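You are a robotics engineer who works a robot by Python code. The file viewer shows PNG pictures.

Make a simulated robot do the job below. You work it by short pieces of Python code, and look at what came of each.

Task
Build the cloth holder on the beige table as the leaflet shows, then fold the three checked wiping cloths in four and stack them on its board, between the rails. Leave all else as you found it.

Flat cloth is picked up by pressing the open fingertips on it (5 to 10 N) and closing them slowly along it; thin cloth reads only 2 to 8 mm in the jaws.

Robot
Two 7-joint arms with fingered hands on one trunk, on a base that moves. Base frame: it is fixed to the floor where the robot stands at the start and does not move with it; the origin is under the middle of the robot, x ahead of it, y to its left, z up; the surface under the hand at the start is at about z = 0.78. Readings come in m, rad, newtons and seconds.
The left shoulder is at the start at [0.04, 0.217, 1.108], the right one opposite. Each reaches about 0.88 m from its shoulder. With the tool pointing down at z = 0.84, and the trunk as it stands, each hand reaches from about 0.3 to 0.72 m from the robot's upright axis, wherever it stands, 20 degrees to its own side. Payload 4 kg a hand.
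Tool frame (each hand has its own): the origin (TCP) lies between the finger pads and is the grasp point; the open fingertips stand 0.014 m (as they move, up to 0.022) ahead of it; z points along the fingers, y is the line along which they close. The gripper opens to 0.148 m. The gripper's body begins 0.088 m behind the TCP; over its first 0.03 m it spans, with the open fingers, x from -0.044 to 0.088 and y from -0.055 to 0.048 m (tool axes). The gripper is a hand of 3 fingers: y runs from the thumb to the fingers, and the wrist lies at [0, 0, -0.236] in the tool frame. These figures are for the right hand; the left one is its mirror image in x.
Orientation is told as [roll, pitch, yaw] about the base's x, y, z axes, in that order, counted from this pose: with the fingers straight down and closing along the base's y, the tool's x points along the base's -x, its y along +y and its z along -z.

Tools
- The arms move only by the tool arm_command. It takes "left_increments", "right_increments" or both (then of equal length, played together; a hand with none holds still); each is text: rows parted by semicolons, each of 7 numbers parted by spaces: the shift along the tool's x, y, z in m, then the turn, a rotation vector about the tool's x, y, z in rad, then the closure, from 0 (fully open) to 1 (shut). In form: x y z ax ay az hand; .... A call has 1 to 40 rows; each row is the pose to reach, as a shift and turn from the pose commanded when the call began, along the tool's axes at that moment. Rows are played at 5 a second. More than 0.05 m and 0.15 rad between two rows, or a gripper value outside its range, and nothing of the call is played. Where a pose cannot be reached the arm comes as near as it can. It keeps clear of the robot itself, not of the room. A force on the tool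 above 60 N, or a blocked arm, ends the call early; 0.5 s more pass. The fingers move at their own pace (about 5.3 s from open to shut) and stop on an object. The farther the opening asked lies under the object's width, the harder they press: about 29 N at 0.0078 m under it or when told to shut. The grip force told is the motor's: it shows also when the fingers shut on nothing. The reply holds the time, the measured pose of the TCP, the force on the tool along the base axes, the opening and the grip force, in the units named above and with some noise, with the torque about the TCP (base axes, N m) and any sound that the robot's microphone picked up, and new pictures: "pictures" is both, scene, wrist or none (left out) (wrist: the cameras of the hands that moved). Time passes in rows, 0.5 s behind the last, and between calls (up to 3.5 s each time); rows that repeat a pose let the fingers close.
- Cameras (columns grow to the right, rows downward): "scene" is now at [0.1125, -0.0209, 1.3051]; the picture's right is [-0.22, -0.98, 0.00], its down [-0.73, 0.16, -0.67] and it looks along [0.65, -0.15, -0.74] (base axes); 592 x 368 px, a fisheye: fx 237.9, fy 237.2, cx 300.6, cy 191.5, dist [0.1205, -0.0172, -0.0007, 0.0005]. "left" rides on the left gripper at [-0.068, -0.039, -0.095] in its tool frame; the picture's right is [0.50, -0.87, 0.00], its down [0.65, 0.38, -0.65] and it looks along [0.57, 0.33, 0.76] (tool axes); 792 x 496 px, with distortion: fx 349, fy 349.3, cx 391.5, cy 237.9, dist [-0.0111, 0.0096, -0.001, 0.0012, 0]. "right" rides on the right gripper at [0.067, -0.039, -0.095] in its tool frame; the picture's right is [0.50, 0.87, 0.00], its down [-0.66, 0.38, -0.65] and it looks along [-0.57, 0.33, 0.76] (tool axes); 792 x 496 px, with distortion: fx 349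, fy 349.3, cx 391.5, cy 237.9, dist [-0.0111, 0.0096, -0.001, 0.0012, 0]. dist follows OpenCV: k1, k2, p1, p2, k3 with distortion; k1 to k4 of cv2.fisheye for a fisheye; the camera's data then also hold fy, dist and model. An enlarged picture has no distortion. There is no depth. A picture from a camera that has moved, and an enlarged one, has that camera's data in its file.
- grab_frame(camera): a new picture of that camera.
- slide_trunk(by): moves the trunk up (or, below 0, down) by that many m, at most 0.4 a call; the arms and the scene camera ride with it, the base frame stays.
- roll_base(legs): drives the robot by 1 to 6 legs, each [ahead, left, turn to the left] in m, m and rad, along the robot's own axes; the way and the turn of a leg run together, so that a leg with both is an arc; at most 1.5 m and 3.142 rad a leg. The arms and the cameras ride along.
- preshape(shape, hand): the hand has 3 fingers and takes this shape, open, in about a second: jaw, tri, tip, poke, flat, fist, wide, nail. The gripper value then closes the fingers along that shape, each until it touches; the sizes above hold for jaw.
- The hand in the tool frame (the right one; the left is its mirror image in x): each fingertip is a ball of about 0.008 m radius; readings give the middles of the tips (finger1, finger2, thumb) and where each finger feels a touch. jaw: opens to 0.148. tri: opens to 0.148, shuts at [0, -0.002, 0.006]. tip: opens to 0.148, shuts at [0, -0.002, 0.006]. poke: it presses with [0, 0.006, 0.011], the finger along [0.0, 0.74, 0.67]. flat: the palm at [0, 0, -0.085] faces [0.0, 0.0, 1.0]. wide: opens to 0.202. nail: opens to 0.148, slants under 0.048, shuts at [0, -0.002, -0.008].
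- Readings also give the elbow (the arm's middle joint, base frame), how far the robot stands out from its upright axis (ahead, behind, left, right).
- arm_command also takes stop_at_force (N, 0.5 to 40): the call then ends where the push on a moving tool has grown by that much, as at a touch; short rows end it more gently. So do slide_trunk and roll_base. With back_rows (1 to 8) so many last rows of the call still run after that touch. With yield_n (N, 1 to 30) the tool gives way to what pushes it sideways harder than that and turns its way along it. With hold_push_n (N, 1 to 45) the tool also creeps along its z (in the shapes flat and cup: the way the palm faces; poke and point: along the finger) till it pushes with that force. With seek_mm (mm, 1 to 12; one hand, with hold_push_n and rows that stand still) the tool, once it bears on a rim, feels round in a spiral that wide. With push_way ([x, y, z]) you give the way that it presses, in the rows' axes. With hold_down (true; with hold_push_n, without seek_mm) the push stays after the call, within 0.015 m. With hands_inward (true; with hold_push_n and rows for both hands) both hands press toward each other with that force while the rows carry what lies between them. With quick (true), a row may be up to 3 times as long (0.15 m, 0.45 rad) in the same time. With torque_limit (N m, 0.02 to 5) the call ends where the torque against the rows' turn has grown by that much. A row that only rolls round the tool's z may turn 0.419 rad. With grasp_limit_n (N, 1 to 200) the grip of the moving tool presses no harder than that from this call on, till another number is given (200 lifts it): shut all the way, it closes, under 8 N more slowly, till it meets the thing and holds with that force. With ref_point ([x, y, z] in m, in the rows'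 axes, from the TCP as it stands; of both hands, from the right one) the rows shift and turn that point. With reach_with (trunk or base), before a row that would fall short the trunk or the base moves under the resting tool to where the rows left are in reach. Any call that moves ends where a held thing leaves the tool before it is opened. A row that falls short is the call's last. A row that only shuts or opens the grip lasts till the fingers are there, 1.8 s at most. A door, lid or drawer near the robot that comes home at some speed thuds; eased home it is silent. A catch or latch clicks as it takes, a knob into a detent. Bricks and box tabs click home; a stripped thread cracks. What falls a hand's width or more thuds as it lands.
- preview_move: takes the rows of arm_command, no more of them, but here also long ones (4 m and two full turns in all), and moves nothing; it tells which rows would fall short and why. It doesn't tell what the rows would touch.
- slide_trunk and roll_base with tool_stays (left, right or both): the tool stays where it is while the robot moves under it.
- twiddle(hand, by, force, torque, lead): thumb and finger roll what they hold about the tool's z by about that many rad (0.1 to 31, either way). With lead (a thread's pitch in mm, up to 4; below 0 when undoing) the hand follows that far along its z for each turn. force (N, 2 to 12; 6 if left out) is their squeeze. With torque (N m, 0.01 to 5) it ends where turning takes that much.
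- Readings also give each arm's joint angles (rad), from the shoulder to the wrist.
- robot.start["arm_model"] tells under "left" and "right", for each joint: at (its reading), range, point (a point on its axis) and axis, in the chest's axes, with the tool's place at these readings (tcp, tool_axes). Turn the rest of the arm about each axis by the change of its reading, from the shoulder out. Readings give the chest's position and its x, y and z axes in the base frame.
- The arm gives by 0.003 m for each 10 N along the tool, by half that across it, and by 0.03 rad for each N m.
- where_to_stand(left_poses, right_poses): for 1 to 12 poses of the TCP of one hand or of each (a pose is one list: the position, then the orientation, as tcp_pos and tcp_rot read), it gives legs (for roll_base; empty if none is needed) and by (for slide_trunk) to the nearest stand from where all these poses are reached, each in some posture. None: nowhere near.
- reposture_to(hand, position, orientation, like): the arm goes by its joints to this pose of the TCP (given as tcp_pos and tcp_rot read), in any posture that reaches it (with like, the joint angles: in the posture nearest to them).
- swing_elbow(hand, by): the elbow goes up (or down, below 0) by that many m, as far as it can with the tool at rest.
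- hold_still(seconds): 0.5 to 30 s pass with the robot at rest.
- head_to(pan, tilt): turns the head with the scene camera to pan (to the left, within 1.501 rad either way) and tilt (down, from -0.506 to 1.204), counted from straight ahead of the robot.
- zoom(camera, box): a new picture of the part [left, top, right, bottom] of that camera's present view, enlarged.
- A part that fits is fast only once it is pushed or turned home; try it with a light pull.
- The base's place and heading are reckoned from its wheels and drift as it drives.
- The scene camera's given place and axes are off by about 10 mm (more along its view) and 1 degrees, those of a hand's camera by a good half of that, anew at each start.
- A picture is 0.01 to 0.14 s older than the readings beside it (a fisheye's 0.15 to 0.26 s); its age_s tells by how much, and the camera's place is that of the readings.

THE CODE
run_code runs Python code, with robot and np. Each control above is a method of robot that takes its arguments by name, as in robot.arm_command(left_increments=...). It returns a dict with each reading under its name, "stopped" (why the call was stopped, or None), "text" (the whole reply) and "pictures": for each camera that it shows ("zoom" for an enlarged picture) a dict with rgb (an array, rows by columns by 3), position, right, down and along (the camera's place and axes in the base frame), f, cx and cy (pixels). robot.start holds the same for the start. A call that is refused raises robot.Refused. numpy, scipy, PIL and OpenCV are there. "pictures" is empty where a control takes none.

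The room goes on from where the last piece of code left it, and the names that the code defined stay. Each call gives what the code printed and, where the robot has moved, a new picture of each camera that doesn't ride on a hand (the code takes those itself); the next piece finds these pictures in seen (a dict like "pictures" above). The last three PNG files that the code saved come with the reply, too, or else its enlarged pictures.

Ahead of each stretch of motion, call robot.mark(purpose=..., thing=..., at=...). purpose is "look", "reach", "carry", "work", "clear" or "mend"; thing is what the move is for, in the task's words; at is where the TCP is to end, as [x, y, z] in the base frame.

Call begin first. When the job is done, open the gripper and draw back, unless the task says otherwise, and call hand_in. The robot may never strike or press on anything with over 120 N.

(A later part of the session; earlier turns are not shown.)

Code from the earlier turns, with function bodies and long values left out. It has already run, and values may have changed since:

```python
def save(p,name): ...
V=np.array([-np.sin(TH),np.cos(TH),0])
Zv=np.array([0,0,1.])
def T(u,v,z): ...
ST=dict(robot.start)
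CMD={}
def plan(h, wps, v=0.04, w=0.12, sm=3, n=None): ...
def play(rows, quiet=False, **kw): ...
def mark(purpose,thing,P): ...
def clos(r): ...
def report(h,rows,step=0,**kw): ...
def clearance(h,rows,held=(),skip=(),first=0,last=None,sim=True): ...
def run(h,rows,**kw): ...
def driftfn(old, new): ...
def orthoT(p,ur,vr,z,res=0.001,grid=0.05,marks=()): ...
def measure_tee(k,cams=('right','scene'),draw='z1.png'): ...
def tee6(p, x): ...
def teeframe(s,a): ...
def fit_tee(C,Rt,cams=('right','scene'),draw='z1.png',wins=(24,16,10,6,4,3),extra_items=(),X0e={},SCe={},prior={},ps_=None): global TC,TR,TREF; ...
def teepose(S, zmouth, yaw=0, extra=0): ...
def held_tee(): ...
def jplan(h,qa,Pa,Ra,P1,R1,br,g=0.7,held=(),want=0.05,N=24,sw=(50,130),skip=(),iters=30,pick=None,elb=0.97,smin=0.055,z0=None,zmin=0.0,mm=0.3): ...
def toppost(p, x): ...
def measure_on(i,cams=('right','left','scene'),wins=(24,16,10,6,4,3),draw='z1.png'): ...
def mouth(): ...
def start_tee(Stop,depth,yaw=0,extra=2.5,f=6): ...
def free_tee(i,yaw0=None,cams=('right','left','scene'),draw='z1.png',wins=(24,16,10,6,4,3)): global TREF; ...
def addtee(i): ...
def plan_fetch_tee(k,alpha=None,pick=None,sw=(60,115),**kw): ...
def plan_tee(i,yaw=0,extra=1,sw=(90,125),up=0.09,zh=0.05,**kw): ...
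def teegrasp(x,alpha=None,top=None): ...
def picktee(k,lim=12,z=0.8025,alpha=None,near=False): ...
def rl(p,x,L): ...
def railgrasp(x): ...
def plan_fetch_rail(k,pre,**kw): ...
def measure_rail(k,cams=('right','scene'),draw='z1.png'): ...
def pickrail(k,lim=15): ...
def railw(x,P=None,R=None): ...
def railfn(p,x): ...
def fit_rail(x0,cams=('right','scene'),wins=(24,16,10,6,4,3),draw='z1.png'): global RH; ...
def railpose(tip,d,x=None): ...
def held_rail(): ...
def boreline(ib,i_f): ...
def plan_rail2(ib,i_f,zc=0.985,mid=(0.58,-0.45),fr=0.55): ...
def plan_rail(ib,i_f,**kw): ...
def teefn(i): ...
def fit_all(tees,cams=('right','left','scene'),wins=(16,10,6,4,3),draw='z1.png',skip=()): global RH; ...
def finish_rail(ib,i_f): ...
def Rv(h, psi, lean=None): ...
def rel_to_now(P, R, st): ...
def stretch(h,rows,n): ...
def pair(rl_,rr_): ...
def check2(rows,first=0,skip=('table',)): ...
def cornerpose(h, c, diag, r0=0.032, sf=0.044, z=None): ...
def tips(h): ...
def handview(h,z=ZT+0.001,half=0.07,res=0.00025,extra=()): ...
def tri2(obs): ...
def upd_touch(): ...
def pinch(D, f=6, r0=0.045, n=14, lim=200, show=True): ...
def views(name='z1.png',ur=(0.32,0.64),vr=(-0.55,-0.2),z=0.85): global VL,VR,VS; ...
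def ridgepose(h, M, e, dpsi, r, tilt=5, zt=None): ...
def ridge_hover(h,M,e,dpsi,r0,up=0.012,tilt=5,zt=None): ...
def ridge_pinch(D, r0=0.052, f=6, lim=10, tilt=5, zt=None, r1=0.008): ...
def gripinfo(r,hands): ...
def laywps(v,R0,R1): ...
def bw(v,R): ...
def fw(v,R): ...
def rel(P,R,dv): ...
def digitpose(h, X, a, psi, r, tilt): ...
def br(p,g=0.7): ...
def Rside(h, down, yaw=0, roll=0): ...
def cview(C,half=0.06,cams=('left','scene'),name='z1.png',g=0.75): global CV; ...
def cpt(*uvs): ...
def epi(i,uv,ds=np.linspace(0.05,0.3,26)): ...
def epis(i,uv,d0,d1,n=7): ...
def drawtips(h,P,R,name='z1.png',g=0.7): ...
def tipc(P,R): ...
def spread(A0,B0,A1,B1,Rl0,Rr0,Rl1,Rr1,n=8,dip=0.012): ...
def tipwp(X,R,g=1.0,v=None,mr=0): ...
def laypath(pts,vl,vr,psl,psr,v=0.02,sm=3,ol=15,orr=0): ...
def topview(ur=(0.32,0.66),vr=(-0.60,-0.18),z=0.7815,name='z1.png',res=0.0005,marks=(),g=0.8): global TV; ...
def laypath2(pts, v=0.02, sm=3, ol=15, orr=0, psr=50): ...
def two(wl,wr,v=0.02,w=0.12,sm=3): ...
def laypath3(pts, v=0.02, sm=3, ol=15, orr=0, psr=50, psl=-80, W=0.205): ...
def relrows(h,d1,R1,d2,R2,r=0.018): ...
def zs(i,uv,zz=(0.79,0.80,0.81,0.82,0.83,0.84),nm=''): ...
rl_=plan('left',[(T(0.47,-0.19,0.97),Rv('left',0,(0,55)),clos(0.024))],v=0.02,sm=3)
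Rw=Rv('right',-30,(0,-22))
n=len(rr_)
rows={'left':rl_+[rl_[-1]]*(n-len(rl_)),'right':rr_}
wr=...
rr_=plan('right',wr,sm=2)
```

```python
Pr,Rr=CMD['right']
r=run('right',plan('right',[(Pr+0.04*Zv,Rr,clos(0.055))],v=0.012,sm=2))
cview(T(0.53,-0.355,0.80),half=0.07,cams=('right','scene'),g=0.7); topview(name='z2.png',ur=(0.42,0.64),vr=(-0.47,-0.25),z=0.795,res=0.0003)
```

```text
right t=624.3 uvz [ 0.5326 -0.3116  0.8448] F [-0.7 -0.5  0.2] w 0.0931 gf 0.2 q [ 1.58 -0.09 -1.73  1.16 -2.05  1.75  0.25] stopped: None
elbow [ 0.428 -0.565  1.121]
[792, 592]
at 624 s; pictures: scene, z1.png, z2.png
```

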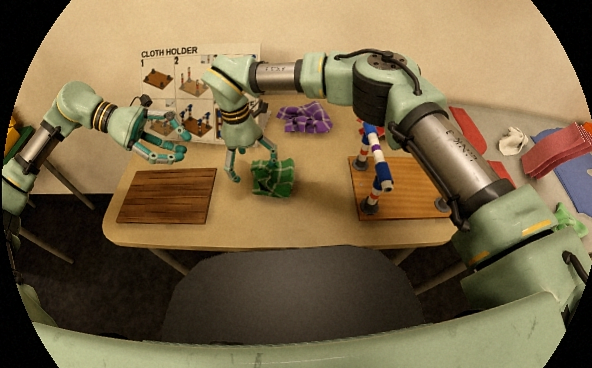

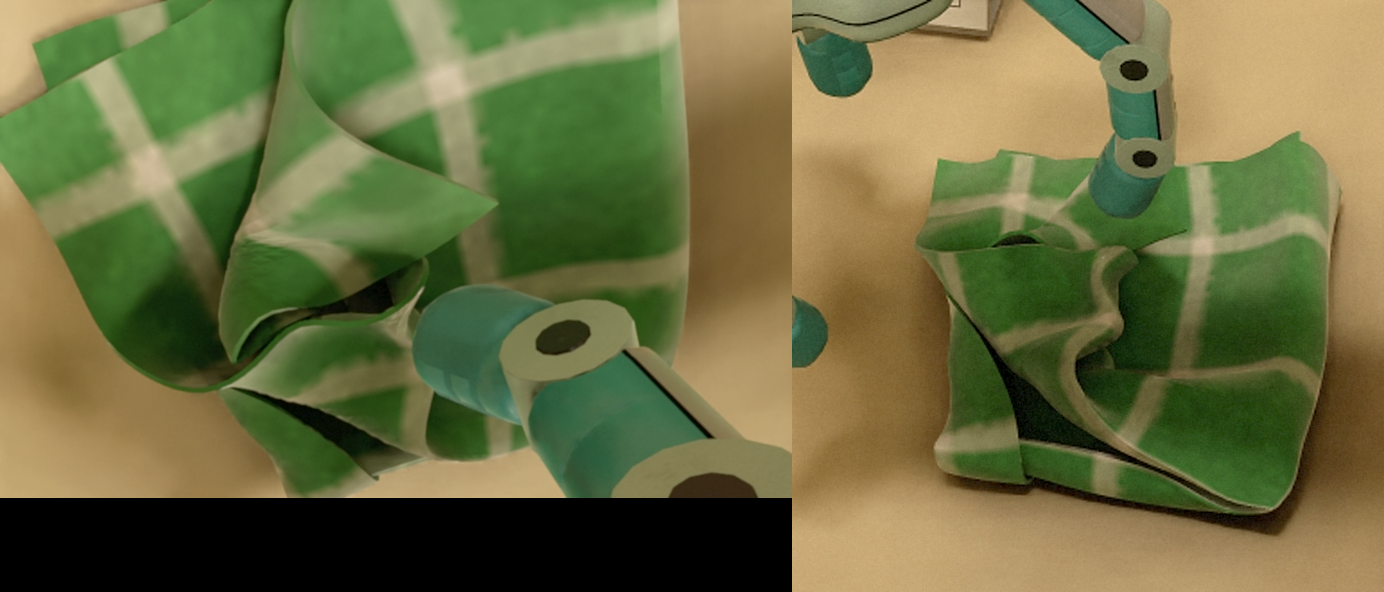

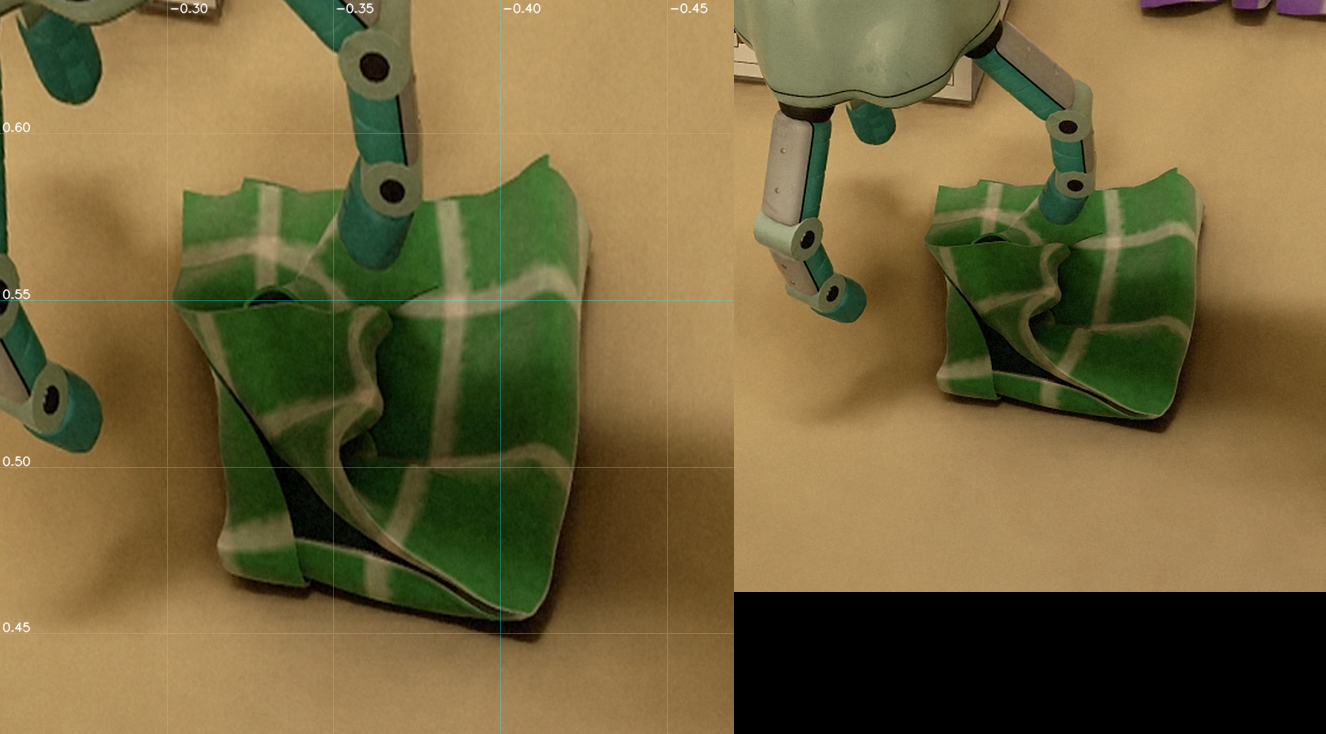

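```python
Rw=Rv('right',-30,(0,0))
wr=[tipwp(T(0.538,-0.385,0.835),Rw,clos(0.025),0.02,10),tipwp(T(0.538,-0.399,0.804),Rv('right',-30,(0,4)),clos(0.017),0.008,4),tipwp(T(0.537,-0.385,0.801),Rv('right',-30,(0,4)),clos(0.021),0.005,3),tipwp(T(0.532,-0.352,0.798),Rv('right',-30,(0,3)),clos(0.042),0.005,7),tipwp(T(0.528,-0.322,0.797),Rv('right',-30,(0,3)),clos(0.062),0.005,7),tipwp(T(0.528,-0.315,0.835),Rw,clos(0.062),0.012)]
rr_=plan('right',wr,sm=2); print(report('right',rr_),clearance('right',rr_))
mark('work','green wiping cloth: smooth its corners out',rr_[-1][0])
r=run('right',rr_)
cview(T(0.53,-0.355,0.80),half=0.07,cams=('right','scene'),g=0.7)
```

```text
{'n': 37, 'q': array([ 1.56, -0.05, -1.71,  1.22, -2.06,  1.72,  0.29]), 'margin': 0.31, 'j': 2, 'err': 0.0004, 'elbz': 1.095, 'elb': array([ 0.43, -0.58,  1.12]), 'dq': 0.03, 'tcpz': 0.803} {'table': (0.007, 31, 'tip'), 'leaflet': (0.042, 32, 'cam'), 'other': (0.054, 32, 'wrist')}
right t=632.0 uvz [ 0.5298 -0.3149  0.841 ] F [-0.6 -0.6  0.2] w 0.1069 gf 0.2 q [ 1.56 -0.06 -1.71  1.22 -2.07  1.73  0.29] stopped: None
elbow [ 0.431 -0.578  1.115]
[792, 592]
at 632 s; pictures: scene, z1.png
```

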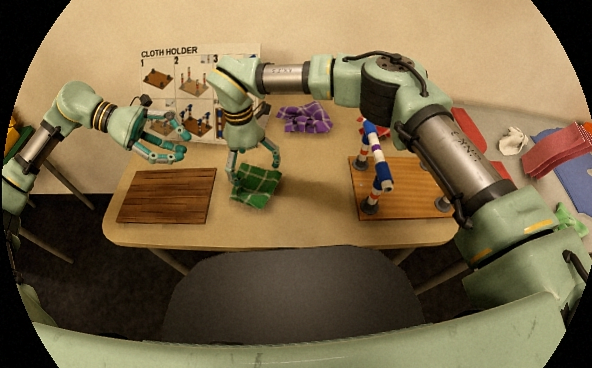

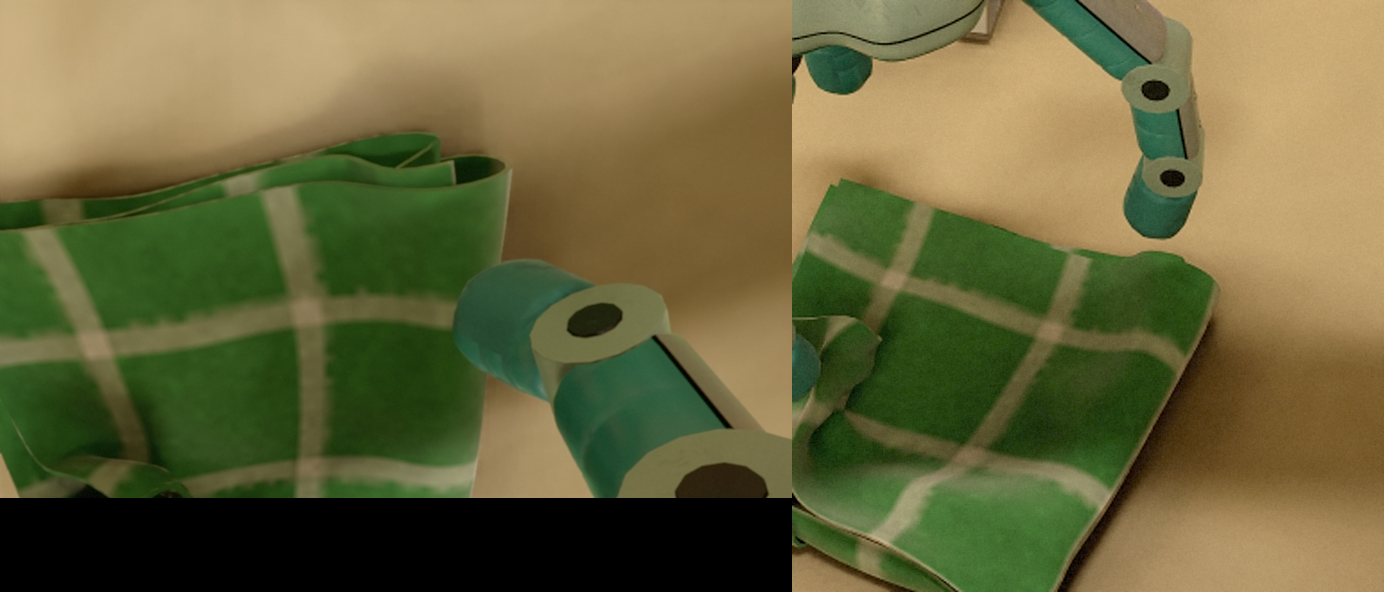

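```python
topview(name='z2.png',ur=(0.39,0.61),vr=(-0.43,-0.20),z=0.793,res=0.0003)
cview(T(0.48,-0.29,0.80),half=0.045,cams=('right','scene'),g=0.7)
```

```text
[792, 592]
at 632 s; pictures: z2.png, z1.png
```

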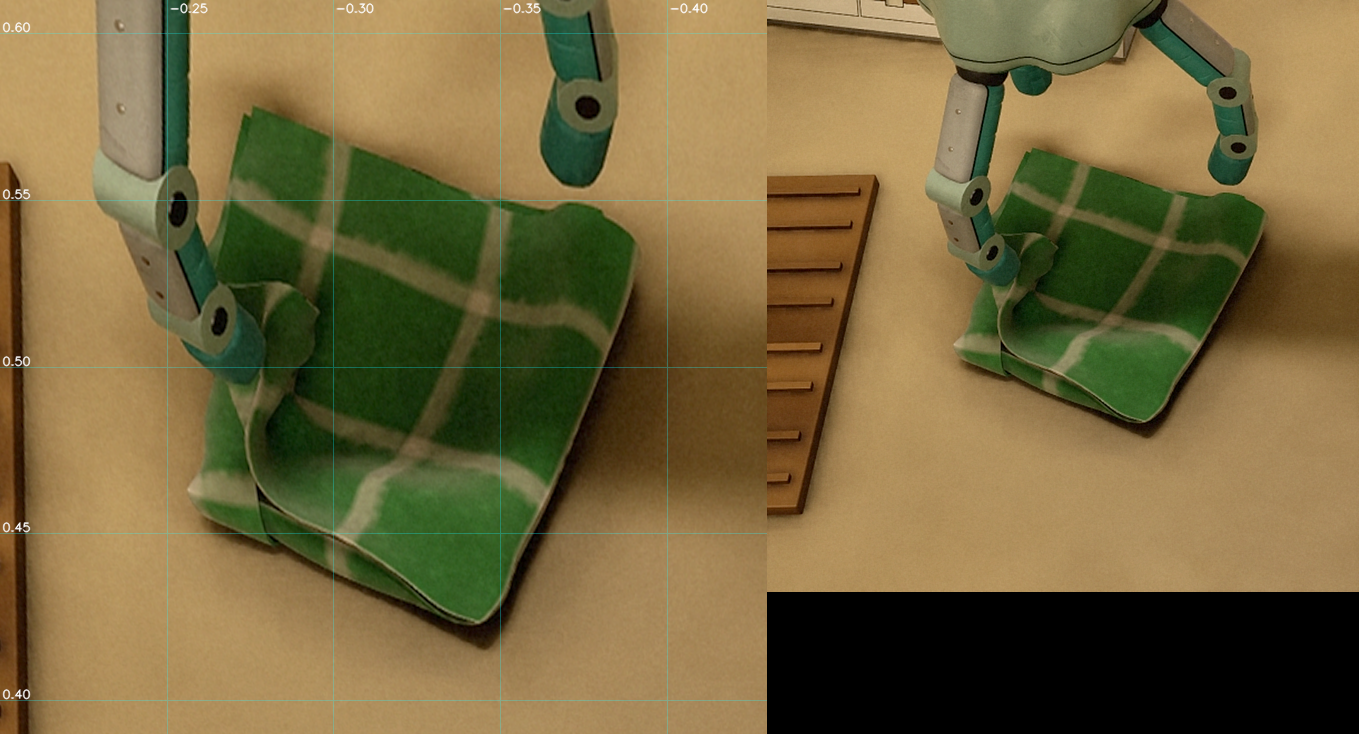

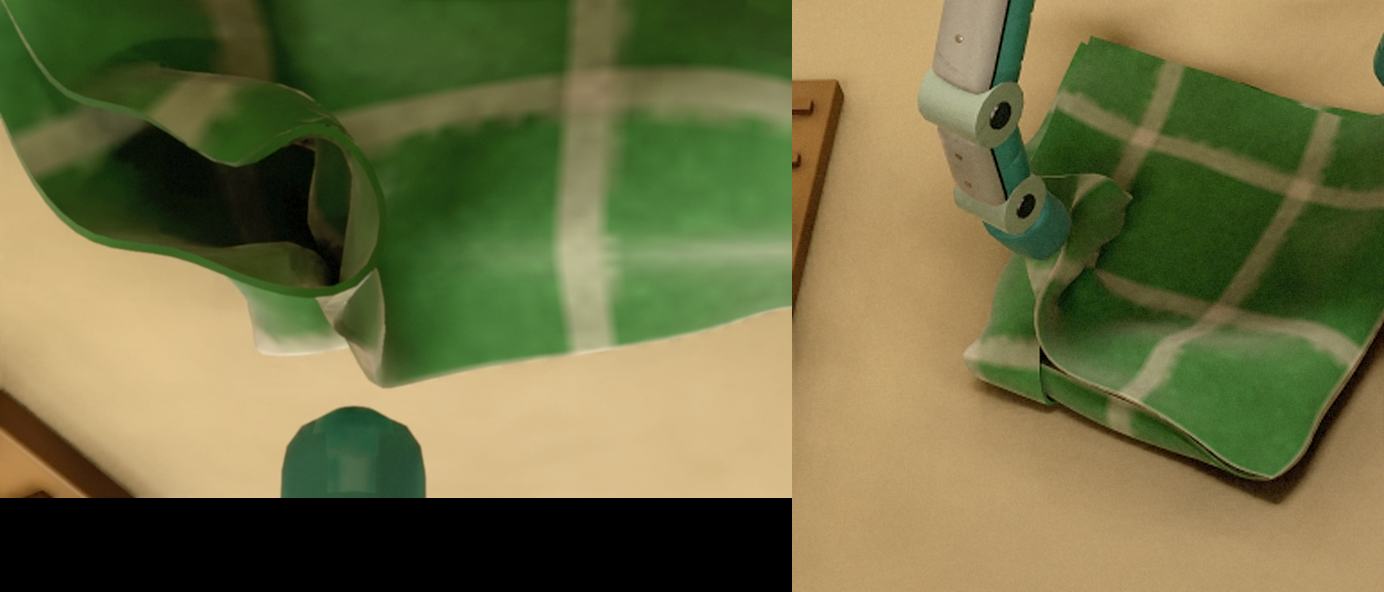

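```python
for nm,uv in (('tip',(1132,197)),('t2',(1100,175)),('t3',(1125,235)),('kink',(1055,290)),('base',(1043,345)),('farL',(1090,39)),('nearL',(964,352))): zs(1,uv,nm=nm)
print([np.round(t,3) for t in tips('right')])
```

```text
tip [0.519, -0.295, 0.79]->[253, -30]  [0.511, -0.298, 0.8]->[300, 50]  [0.504, -0.3, 0.81]->[349, 134]  [0.496, -0.303, 0.82]->[400, 222]  [0.488, -0.306, 0.83]->[455, 314]  [0.48, -0.309, 0.84]->[511, 411]  
t2 [0.527, -0.285, 0.79]->[151, -41]  [0.519, -0.288, 0.8]->[198, 39]  [0.511, -0.29, 0.81]->[247, 123]  [0.503, -0.293, 0.82]->[298, 212]  [0.496, -0.296, 0.83]->[352, 305]  [0.488, -0.299, 0.84]->[409, 402]  
t3 [0.505, -0.295, 0.79]->[308, 45]  [0.498, -0.297, 0.8]->[353, 121]  [0.49, -0.3, 0.81]->[400, 202]  [0.483, -0.303, 0.82]->[450, 286]  [0.476, -0.306, 0.83]->[502, 375]  [0.468, -0.308, 0.84]->[556, 468]  
kink [0.486, -0.277, 0.79]->[278, 182]  [0.479, -0.28, 0.8]->[320, 253]  [0.472, -0.283, 0.81]->[363, 328]  [0.465, -0.287, 0.82]->[408, 406]  [0.458, -0.29, 0.83]->[456, 488]  [0.451, -0.293, 0.84]->[506, 573]  
base [0.468, -0.277, 0.79]->[341, 260]  [0.461, -0.28, 0.8]->[380, 328]  [0.454, -0.283, 0.81]->[422, 399]  [0.448, -0.286, 0.82]->[465, 473]  [0.441, -0.289, 0.83]->[510, 551]  [0.434, -0.292, 0.84]->[558, 633]  
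farL [0.58, -0.275, 0.79]->[-212, -352]  [0.571, -0.278, 0.8]->[-158, -259]  [0.562, -0.281, 0.81]->[-101, -161]  [0.553, -0.284, 0.82]->[-42, -58]  [0.544, -0.287, 0.83]->[20, 50]  [0.535, -0.291, 0.84]->[85, 163]  
nearL [0.466, -0.255, 0.79]->[234, 316]  [0.459, -0.259, 0.8]->[271, 382]  [0.452, -0.262, 0.81]->[311, 450]  [0.446, -0.266, 0.82]->[353, 522]  [0.439, -0.269, 0.83]->[396, 597]  [0.432, -0.273, 0.84]->[442, 676]  
[array([ 0.529, -0.377,  0.835]), array([ 0.476, -0.283,  0.835]), array([ 0.583, -0.284,  0.836])]
at 632 s; pictures: none, as the robot has not moved
```

```python
Xp=T(0.528,-0.366,0.7965); a_=272; ps=-28
def dp(r,tilt,dz=0): P,R=digitpose('right',Xp+dz*Zv,a_,ps,r,tilt); return (P,R,clos(r))
rr_=plan('right',[dp(0.036,10,0.02)+(0.02,9),dp(0.031,13,0)+(0.007,3)],sm=2); print(report('right',rr_),clearance('right',rr_))
mark('work','green wiping cloth: smooth its near corner out',dp(0.078,3)[0])
r=run('right',rr_); print([np.round(t,3) for t in tips('right')])
rs=np.linspace(0.031,0.079,18); rows_=[dp(0.031,13)]*2+[dp(r_,np.degrees(np.arcsin((0.0105-0.005*(r_-0.031)/0.048)/(1.5*r_)))) for r_ in rs]
r=play({'right':rows_},hold_push_n=3); print([np.round(t,3) for t in tips('right')])
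cview(T(0.48,-0.29,0.80),half=0.06,cams=('right','scene'),g=0.7)
```

```text
{'n': 14, 'q': array([ 1.42,  0.15, -1.6 ,  1.43, -2.1 ,  1.52,  0.34]), 'margin': 0.35, 'j': 2, 'err': 0.0003, 'elbz': 1.068, 'elb': array([ 0.43, -0.65,  1.07]), 'dq': 0.02, 'tcpz': 0.809} {'table': (0.008, 13, 'tip'), 'leaflet': (0.049, 0, 'cam')}
right t=635.4 uvz [ 0.5285 -0.337   0.8096] F [-0.5  0.3  0.8] w 0.0462 gf 0.0 q [ 1.43  0.15 -1.61  1.43 -2.1   1.51  0.35] stopped: None
elbow [ 0.434 -0.654  1.068]
[array([ 0.529, -0.365,  0.798]), array([ 0.502, -0.321,  0.806]), array([ 0.555, -0.32 ,  0.808])]
right t=640.2 uvz [ 0.5269 -0.2865  0.8008] F [-0.3 -1.2  1.4] w 0.1426 gf 0.0 q [ 1.48 -0.12 -1.71  1.13 -2.08  1.64  0.27] stopped: None
[array([ 0.53 , -0.366,  0.792]), array([ 0.458, -0.25 ,  0.796]), array([ 0.594, -0.245,  0.797])]
[792, 592]
at 640 s; pictures: scene, z1.png
```

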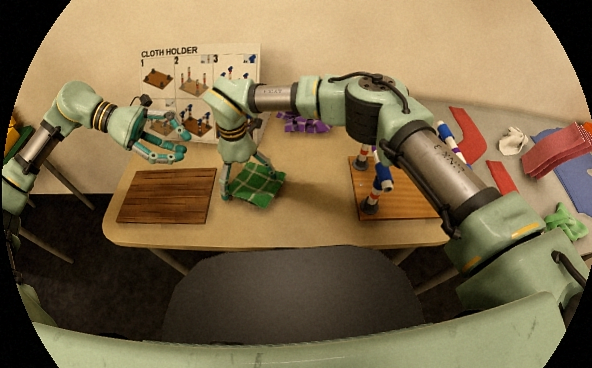

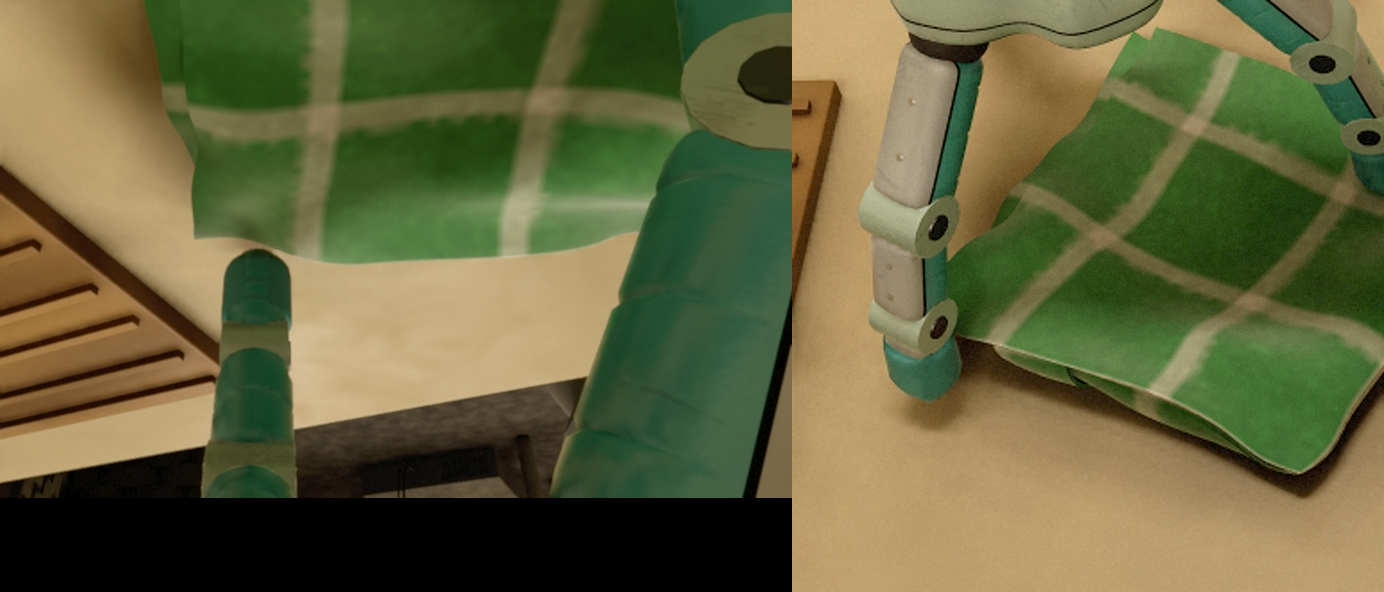

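```python
def fepose(h,A,e,r,zA,tilt=0,dpsi=0):
    # one fingertip at A (u,v) on the cloth; the two others toward e (deg), outside the folded edge
    return digitpose(h,T(A[0],A[1],zA),e+180,e+dpsi,r,tilt)
Pr,Rr=CMD['right']; A_=(0.498,-0.332); e_=-110.5
Ph,Rh=fepose('right',A_,e_,0.037,0.828)
rr_=plan('right',[(Pr+0.025*Zv,Rr,clos(0.075),0.012),(T(0.505,-0.33,0.85),Rv('right',-70),clos(0.055)),(Ph,Rh,clos(0.037))],v=0.02,w=0.11,sm=3); print(report('right',rr_),clearance('right',rr_))
mark('reach','green wiping cloth: folded edge',Ph-0.035*Zv)
r=run('right',rr_)
topview(name='z2.png',ur=(0.39,0.61),vr=(-0.43,-0.20),z=0.793,res=0.0003); save(handview('right',z=0.793,half=0.08),'z1.png')
```

```text
{'n': 19, 'q': array([ 1.44,  0.13, -1.55,  1.58, -2.33,  1.92,  1.78]), 'margin': 0.28, 'j': 2, 'err': 0.0011, 'elbz': 1.075, 'elb': array([ 0.44, -0.64,  1.07]), 'dq': 0.11, 'tcpz': 0.802} {'table': (0.003, 0, 'tip'), 'leaflet': (0.034, 0, 'cam'), 'rack': (0.036, 0, 'tip'), 'other': (0.04, 0, 'wrist')}
right t=644.7 uvz [ 0.4846 -0.367   0.8333] F [-0.7 -0.7  0.3] w 0.0581 gf 0.0 q [ 1.44  0.13 -1.55  1.58 -2.33  1.91  1.78] stopped: None
elbow [ 0.435 -0.646  1.074]
at 645 s; pictures: scene, z2.png, z1.png
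```

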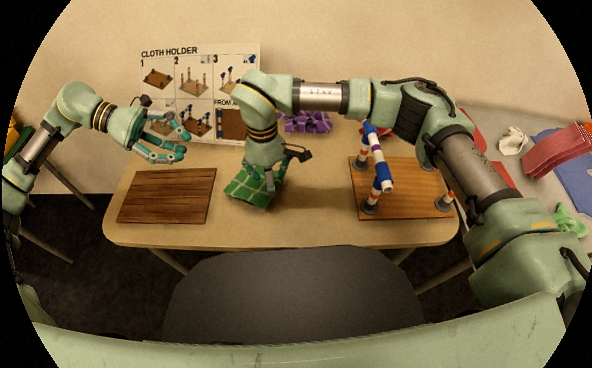

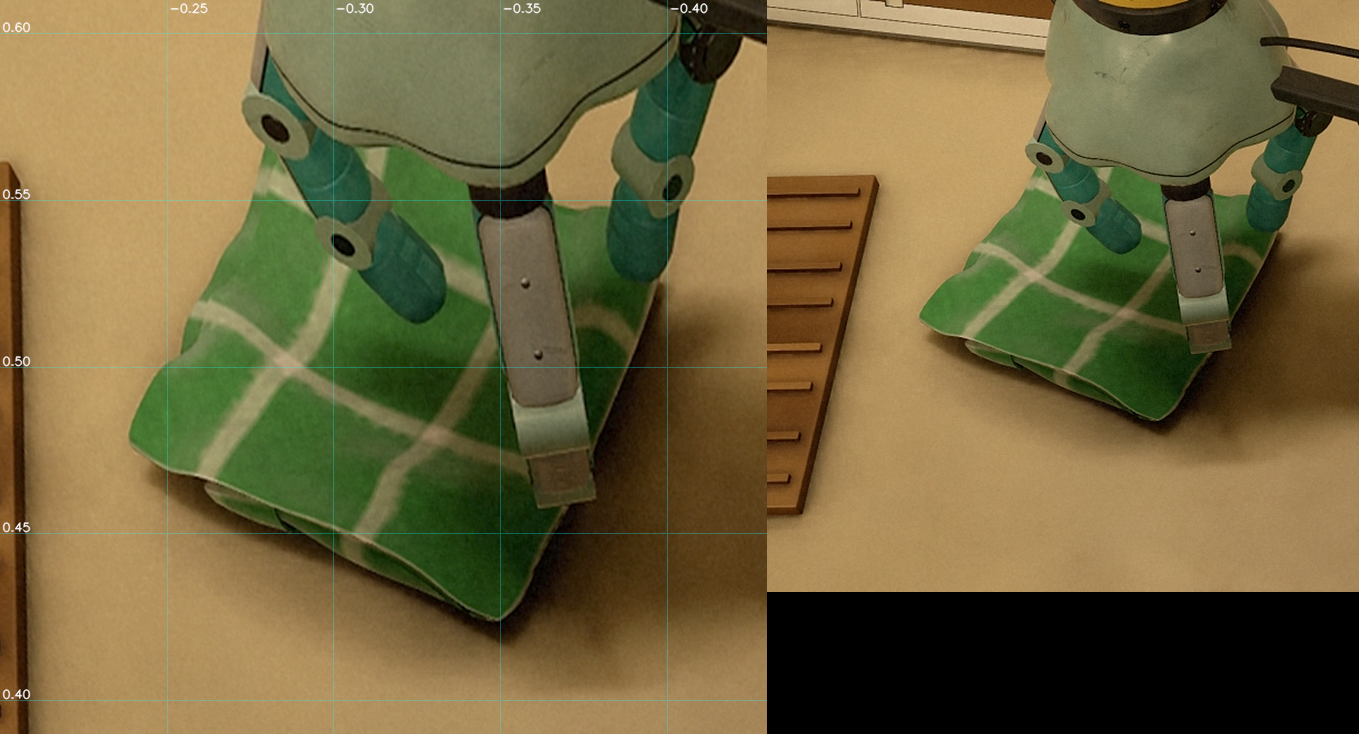

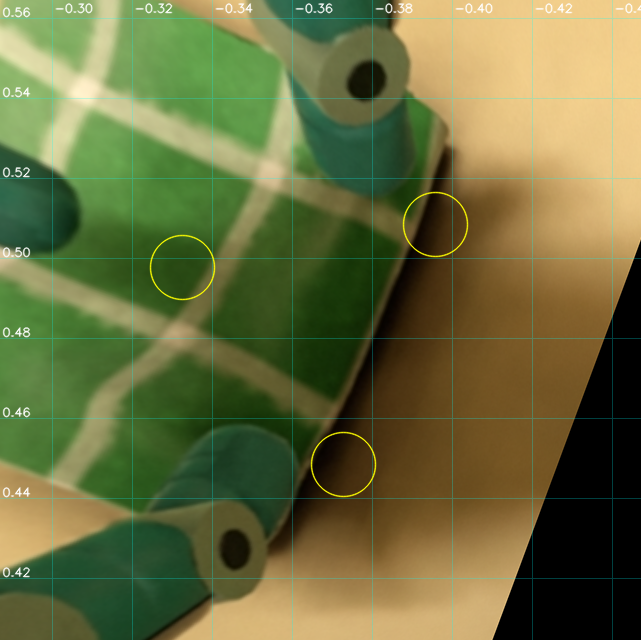

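```python
def fepinch(h,A,e,r0=0.037,zA=0.7935,f=3,lim=10,dpsi=0,tilt=0):
    P,R=fepose(h,A,e,r0,zA,tilt,dpsi)
    r=play({h:plan(h,[(P+0.02*Zv,R,clos(r0),0.012),(P,R,clos(r0),0.008)],sm=2)},quiet=True); print(np.round(ST[h+'_wrist_force'],1),[np.round(t,3) for t in tips(h)])
    rs=np.linspace(r0,0.008,int(round((r0-0.008)/0.0026))+1)
    f_=lambda r_:fepose(h,A,e,max(r_,0.013),zA,tilt,dpsi)+(min(clos(r_),1.0),)
    r=play({h:[f_(r0)]+[f_(x) for x in rs]+[f_(0.008)]*2},hold_push_n=f,grasp_limit_n=lim); gripinfo(r,[h]); print([np.round(t,3) for t in tips(h)]); return r
A_=(0.494,-0.341); e_=-112
r=fepinch('right',A_,e_)
cview(T(0.495,-0.335,0.80),half=0.08,cams=('right','scene'),g=0.7)
```

```text
[-0.3 -0.9  0.5] [array([ 0.443, -0.379,  0.793]), array([ 0.494, -0.341,  0.794]), array([ 0.503, -0.405,  0.793])]
right t=650.1 uvz [ 0.4891 -0.3532  0.797 ] F [-0.6 -1.6  3.1] w 0.0089 gf 10.1 q [ 1.37  0.09 -1.57  1.5  -2.36  1.85  1.8 ] stopped: None
right [[0.0096, 0.0067, 0.006], [-0.009, 0.0047, 0.0046], [-0.0004, -0.0103, 0.0044]] gaps f1-f2 0.0188 f1-th 0.0198 f2-th 0.0173 None
[array([ 0.477, -0.354,  0.791]), array([ 0.493, -0.344,  0.792]), array([ 0.496, -0.361,  0.793])]
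[792, 592]
at 650 s; pictures: scene, z1.png
```

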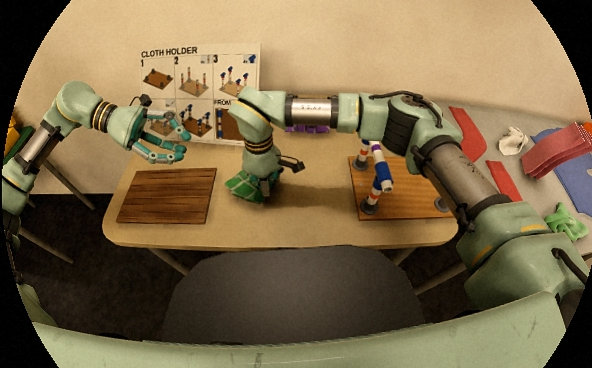

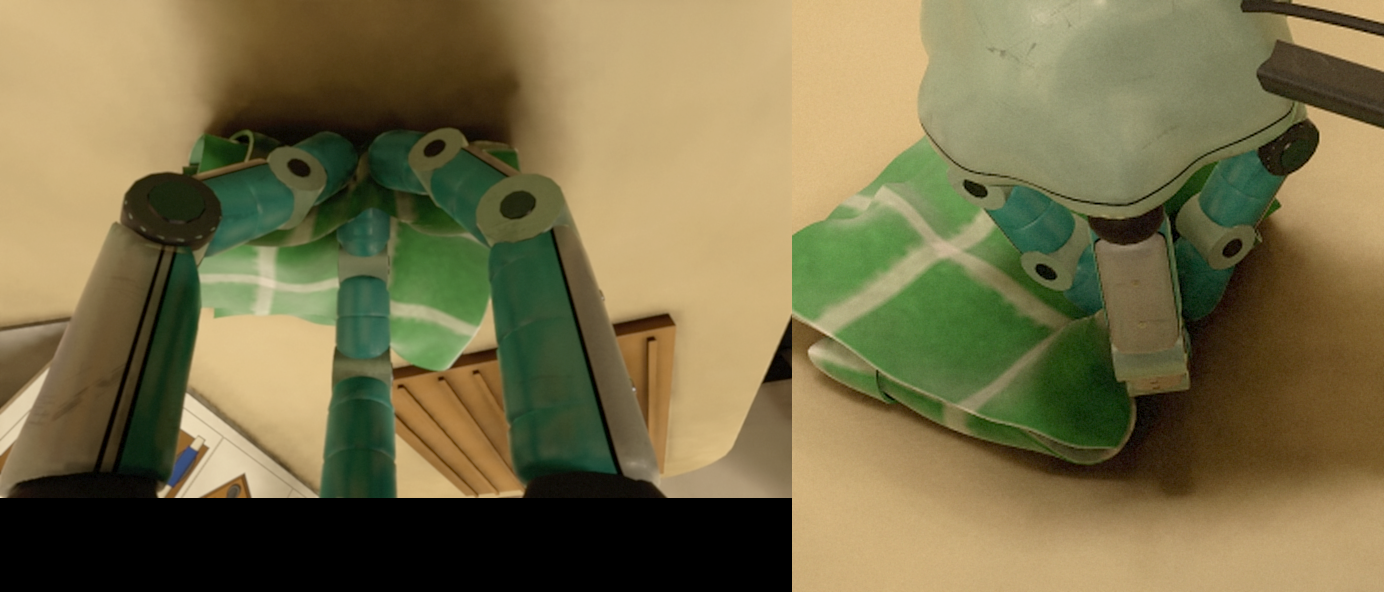

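```python
Pr,Rr=CMD['right']
wr=[(Pr+0.03*Zv+0.003*V,Rr,1.0,0.01),(T(0.485,-0.36,0.92),Rv('right',-95),1.0,0.018),(T(0.48,-0.45,1.03),Rv('right',-50),1.0,0.02)]
rr_=plan('right',wr,w=0.11,sm=3); print(report('right',rr_),clearance('right',rr_))
mark('carry','green wiping cloth to the holder',T(0.54,-0.717,0.81))
r=run('right',rr_); gripinfo(r,['right'])
cview(T(0.47,-0.44,0.98),half=0.09,cams=('left','scene'),g=0.7)
```

```text
{'n': 19, 'q': array([ 1.89,  0.34, -1.55,  1.7 , -1.94,  2.03,  0.59]), 'margin': 0.49, 'j': 2, 'err': 0.0012, 'elbz': 1.05, 'elb': array([ 0.41, -0.72,  1.24]), 'dq': 0.13, 'tcpz': 0.798} {'table': (0.003, 0, 'tip'), 'tee3': (0.042, 0, 'arm0.0'), 'railL': (0.047, 0, 'arm0.0')}
right t=654.5 uvz [ 0.4797 -0.4489  1.0301] F [-1.  -0.8 -0.2] w 0.0083 gf 9.4 q [ 1.9   0.33 -1.56  1.7  -1.92  2.02  0.61] stopped: None
elbow [ 0.413 -0.72   1.238]
right [[0.0089, 0.0051, 0.005], [-0.009, 0.0047, 0.0046], [-0.0003, -0.0095, 0.0053]] gaps f1-f2 0.0179 f1-th 0.0173 f2-th 0.0167 None
[792, 592]
at 655 s; pictures: scene, z1.png
```

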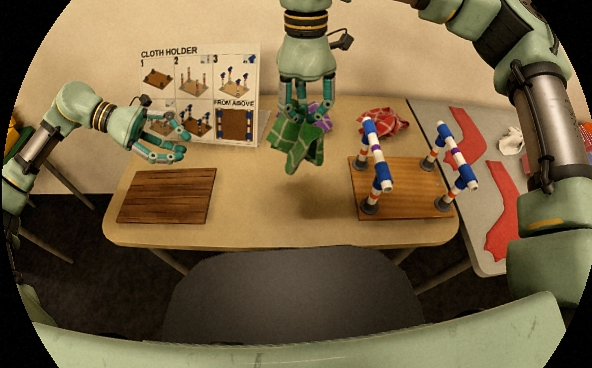

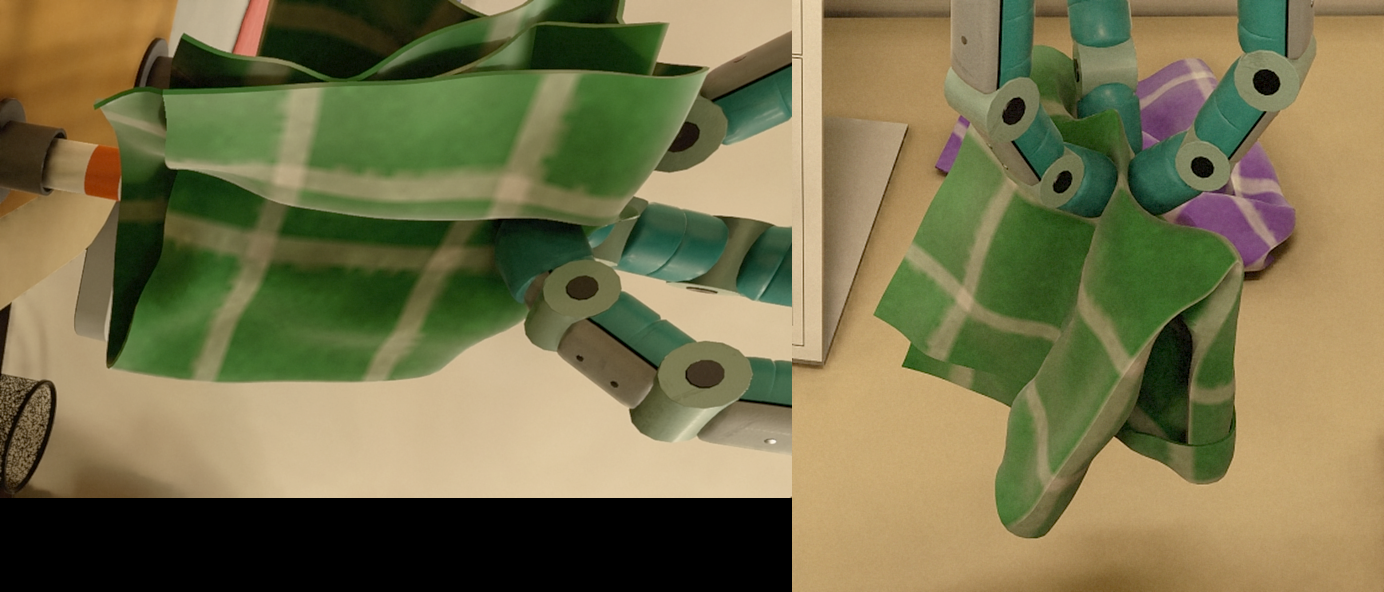

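```python
cview(T(0.48,-0.45,0.97),half=0.085,cams=('right','left'),g=0.7); print([np.round(t,3) for t in tips('right')])
```

```text
[792, 792]
[array([ 0.476, -0.459,  1.025]), array([ 0.474, -0.441,  1.025]), array([ 0.489, -0.447,  1.025])]
at 655 s; pictures: z1.png
```

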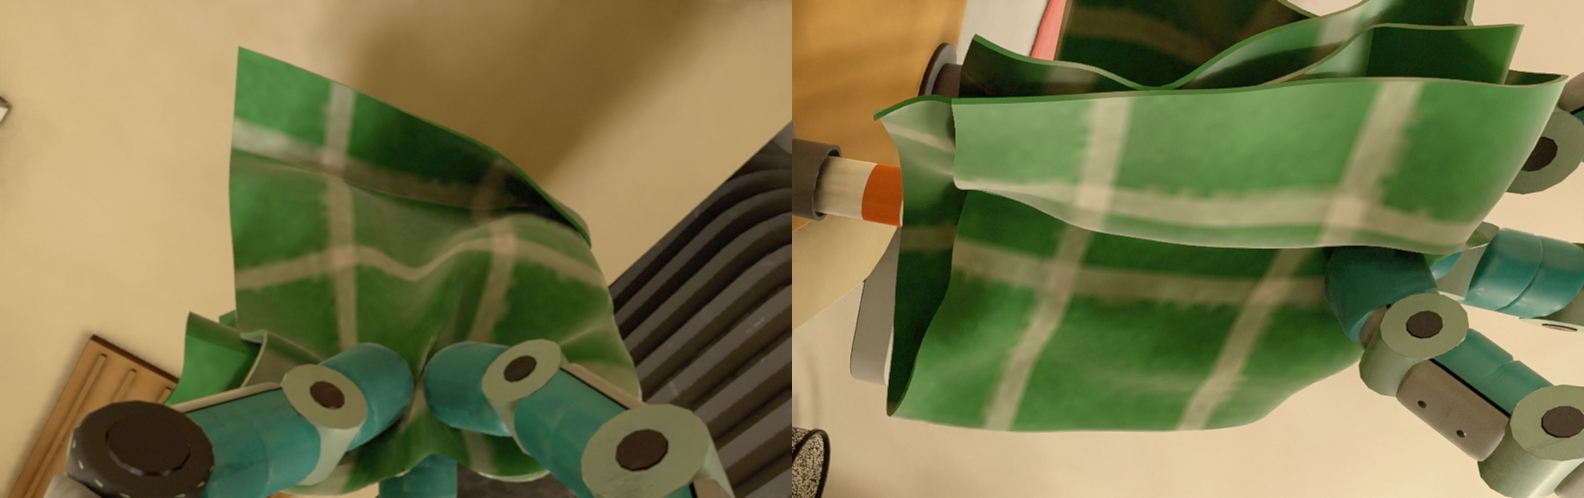

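```python
ZB=0.792; VB=-0.717
def Rb(l): return Rv('right',0,(l,0))
wr=[tipwp(T(0.465,-0.53,1.075),Rv('right',-30,(5,0)),1.0),tipwp(T(0.435,-0.66,1.075),Rv('right',-8,(12,0)),1.0),tipwp(T(0.415,VB,1.05),Rb(18),1.0),tipwp(T(0.40,VB,0.93),Rb(22),1.0,0.018)]
rr_=plan('right',wr,v=0.025,w=0.11,sm=3); print(report('right',rr_),clearance('right',rr_))
wlay=[tipwp(T(u,VB,ZB+h_),Rb(l),1.0,0.011) for u,h_,l in ((0.405,0.105,22),(0.43,0.088,22),(0.47,0.068,20),(0.51,0.045,14),(0.54,0.022,6),(0.555,0.015,3))]
rr2=plan('right',wr+wlay,v=0.025,w=0.11,sm=3); print(report('right',rr2),clearance('right',rr2))
```

```text
{'n': 22, 'q': array([ 1.89,  1.  , -1.9 ,  1.94, -1.81,  2.07, -0.77]), 'margin': 0.56, 'j': 6, 'err': 0.0012, 'elbz': 1.184, 'elb': array([ 0.3 , -0.93,  1.18]), 'dq': 0.14, 'tcpz': 0.936} {'tee3': (0.045, 21, 'pip'), 'tee1': (0.046, 21, 'pip'), 'railL': (0.049, 21, 'pip'), 'railR': (0.05, 21, 'pip')}
{'n': 41, 'q': array([ 1.6 ,  0.84, -1.85,  1.58, -2.  ,  1.61, -0.73]), 'margin': 0.55, 'j': 6, 'err': 0.0012, 'elbz': 1.123, 'elb': array([ 0.35, -0.88,  1.12]), 'dq': 0.15, 'tcpz': 0.813} {'board': (0.005, 40, 'tip'), 'table': (0.018, 40, 'tip'), 'tee3': (0.03, 23, 'pip'), 'tee1': (0.031, 23, 'pip'), 'post0': (0.032, 38, 'pip'), 'post2': (0.034, 37, 'pip'), 'railL': (0.034, 25, 'pip'), 'tee0': (0.035, 40, 'palm'), 'railR': (0.035, 24, 'pip'), 'tee2': (0.037, 37, 'palm'), 'post3': (0.043, 23, 'pip'), 'post1': (0.044, 23, 'pip')}
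at 655 s; pictures: none, as the robot has not moved
```

```python
r=run('right',rr_); gripinfo(r,['right'])
cview(T(0.42,VB,0.87),half=0.13,cams=('right','scene'),g=0.7)
```

```text
right t=660.0 uvz [ 0.4021 -0.7169  0.9365] F [ 0.  -0.4 -0.5] w 0.0083 gf 9.6 q [ 1.89  0.99 -1.9   1.93 -1.82  2.07 -0.78] stopped: None
elbow [ 0.305 -0.927  1.184]
right [[0.008, 0.0053, 0.0045], [-0.009, 0.0047, 0.0046], [-0.0003, -0.0095, 0.0053]] gaps f1-f2 0.0170 f1-th 0.0170 f2-th 0.0167 None
[792, 592]
at 660 s; pictures: scene, z1.png
```

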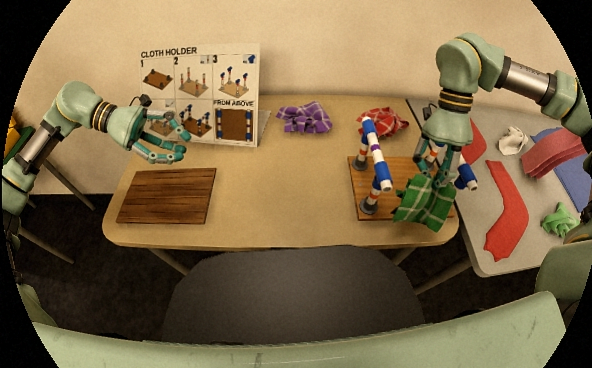

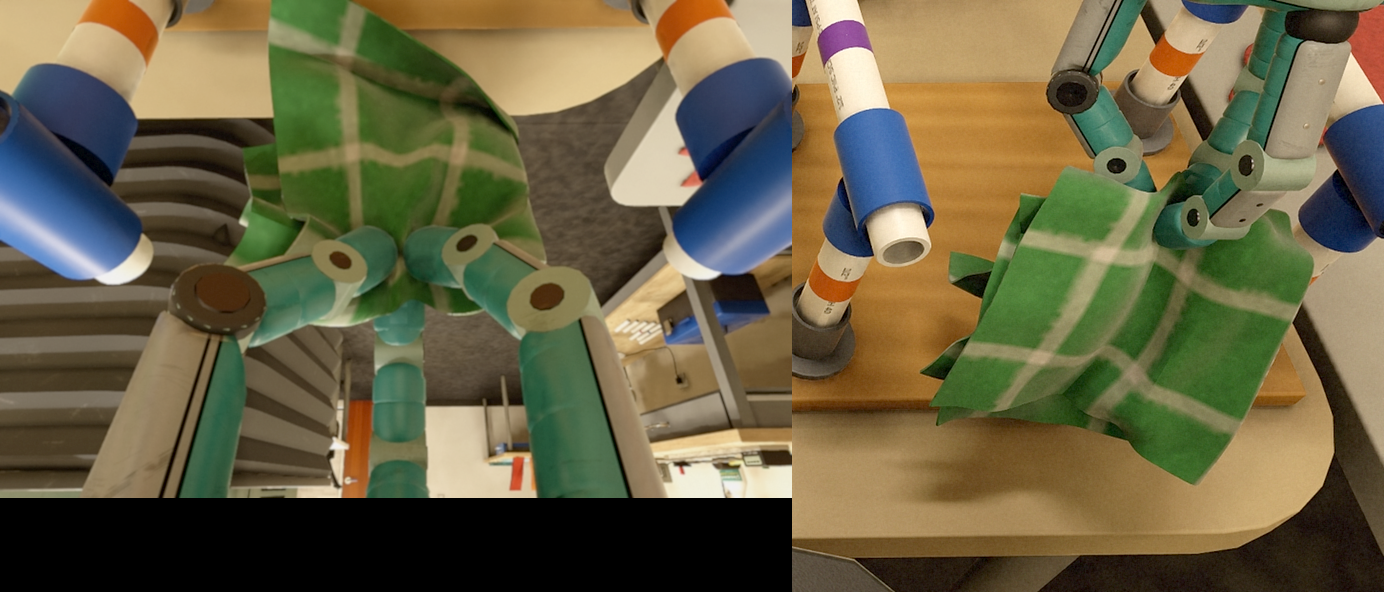

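```python
wlay=[tipwp(T(u,VB,ZB+h_),Rb(l),1.0,0.011) for u,h_,l in ((0.402,0.10,22),(0.43,0.082,22),(0.47,0.062,20),(0.51,0.04,14),(0.54,0.022,6),(0.555,0.016,3))]
rr_=plan('right',wlay,sm=3); print(clearance('right',rr_))
r=run('right',rr_); gripinfo(r,['right'])
cview(T(0.50,VB,0.80),half=0.11,cams=('right','scene'),g=0.7)
```

```text
{'board': (0.006, 22, 'tip'), 'table': (0.019, 22, 'tip'), 'tee3': (0.029, 5, 'pip'), 'tee1': (0.03, 5, 'pip'), 'post0': (0.032, 20, 'pip'), 'post2': (0.034, 19, 'pip'), 'railL': (0.034, 6, 'pip'), 'tee0': (0.035, 22, 'palm'), 'railR': (0.035, 5, 'pip'), 'tee2': (0.037, 19, 'palm'), 'post3': (0.04, 5, 'pip'), 'post1': (0.041, 5, 'pip')}
right t=665.3 uvz [ 0.5545 -0.7172  0.8151] F [-1.4 -0.5  1. ] w 0.0083 gf 10.2 q [ 1.6   0.84 -1.84  1.57 -2.    1.62 -0.74] stopped: None
elbow [ 0.353 -0.888  1.122]
right [[0.008, 0.0053, 0.0045], [-0.0088, 0.0046, 0.0046], [-0.0003, -0.0095, 0.0053]] gaps f1-f2 0.0168 f1-th 0.0170 f2-th 0.0165 None
[792, 592]
at 665 s; pictures: scene, z1.png
```

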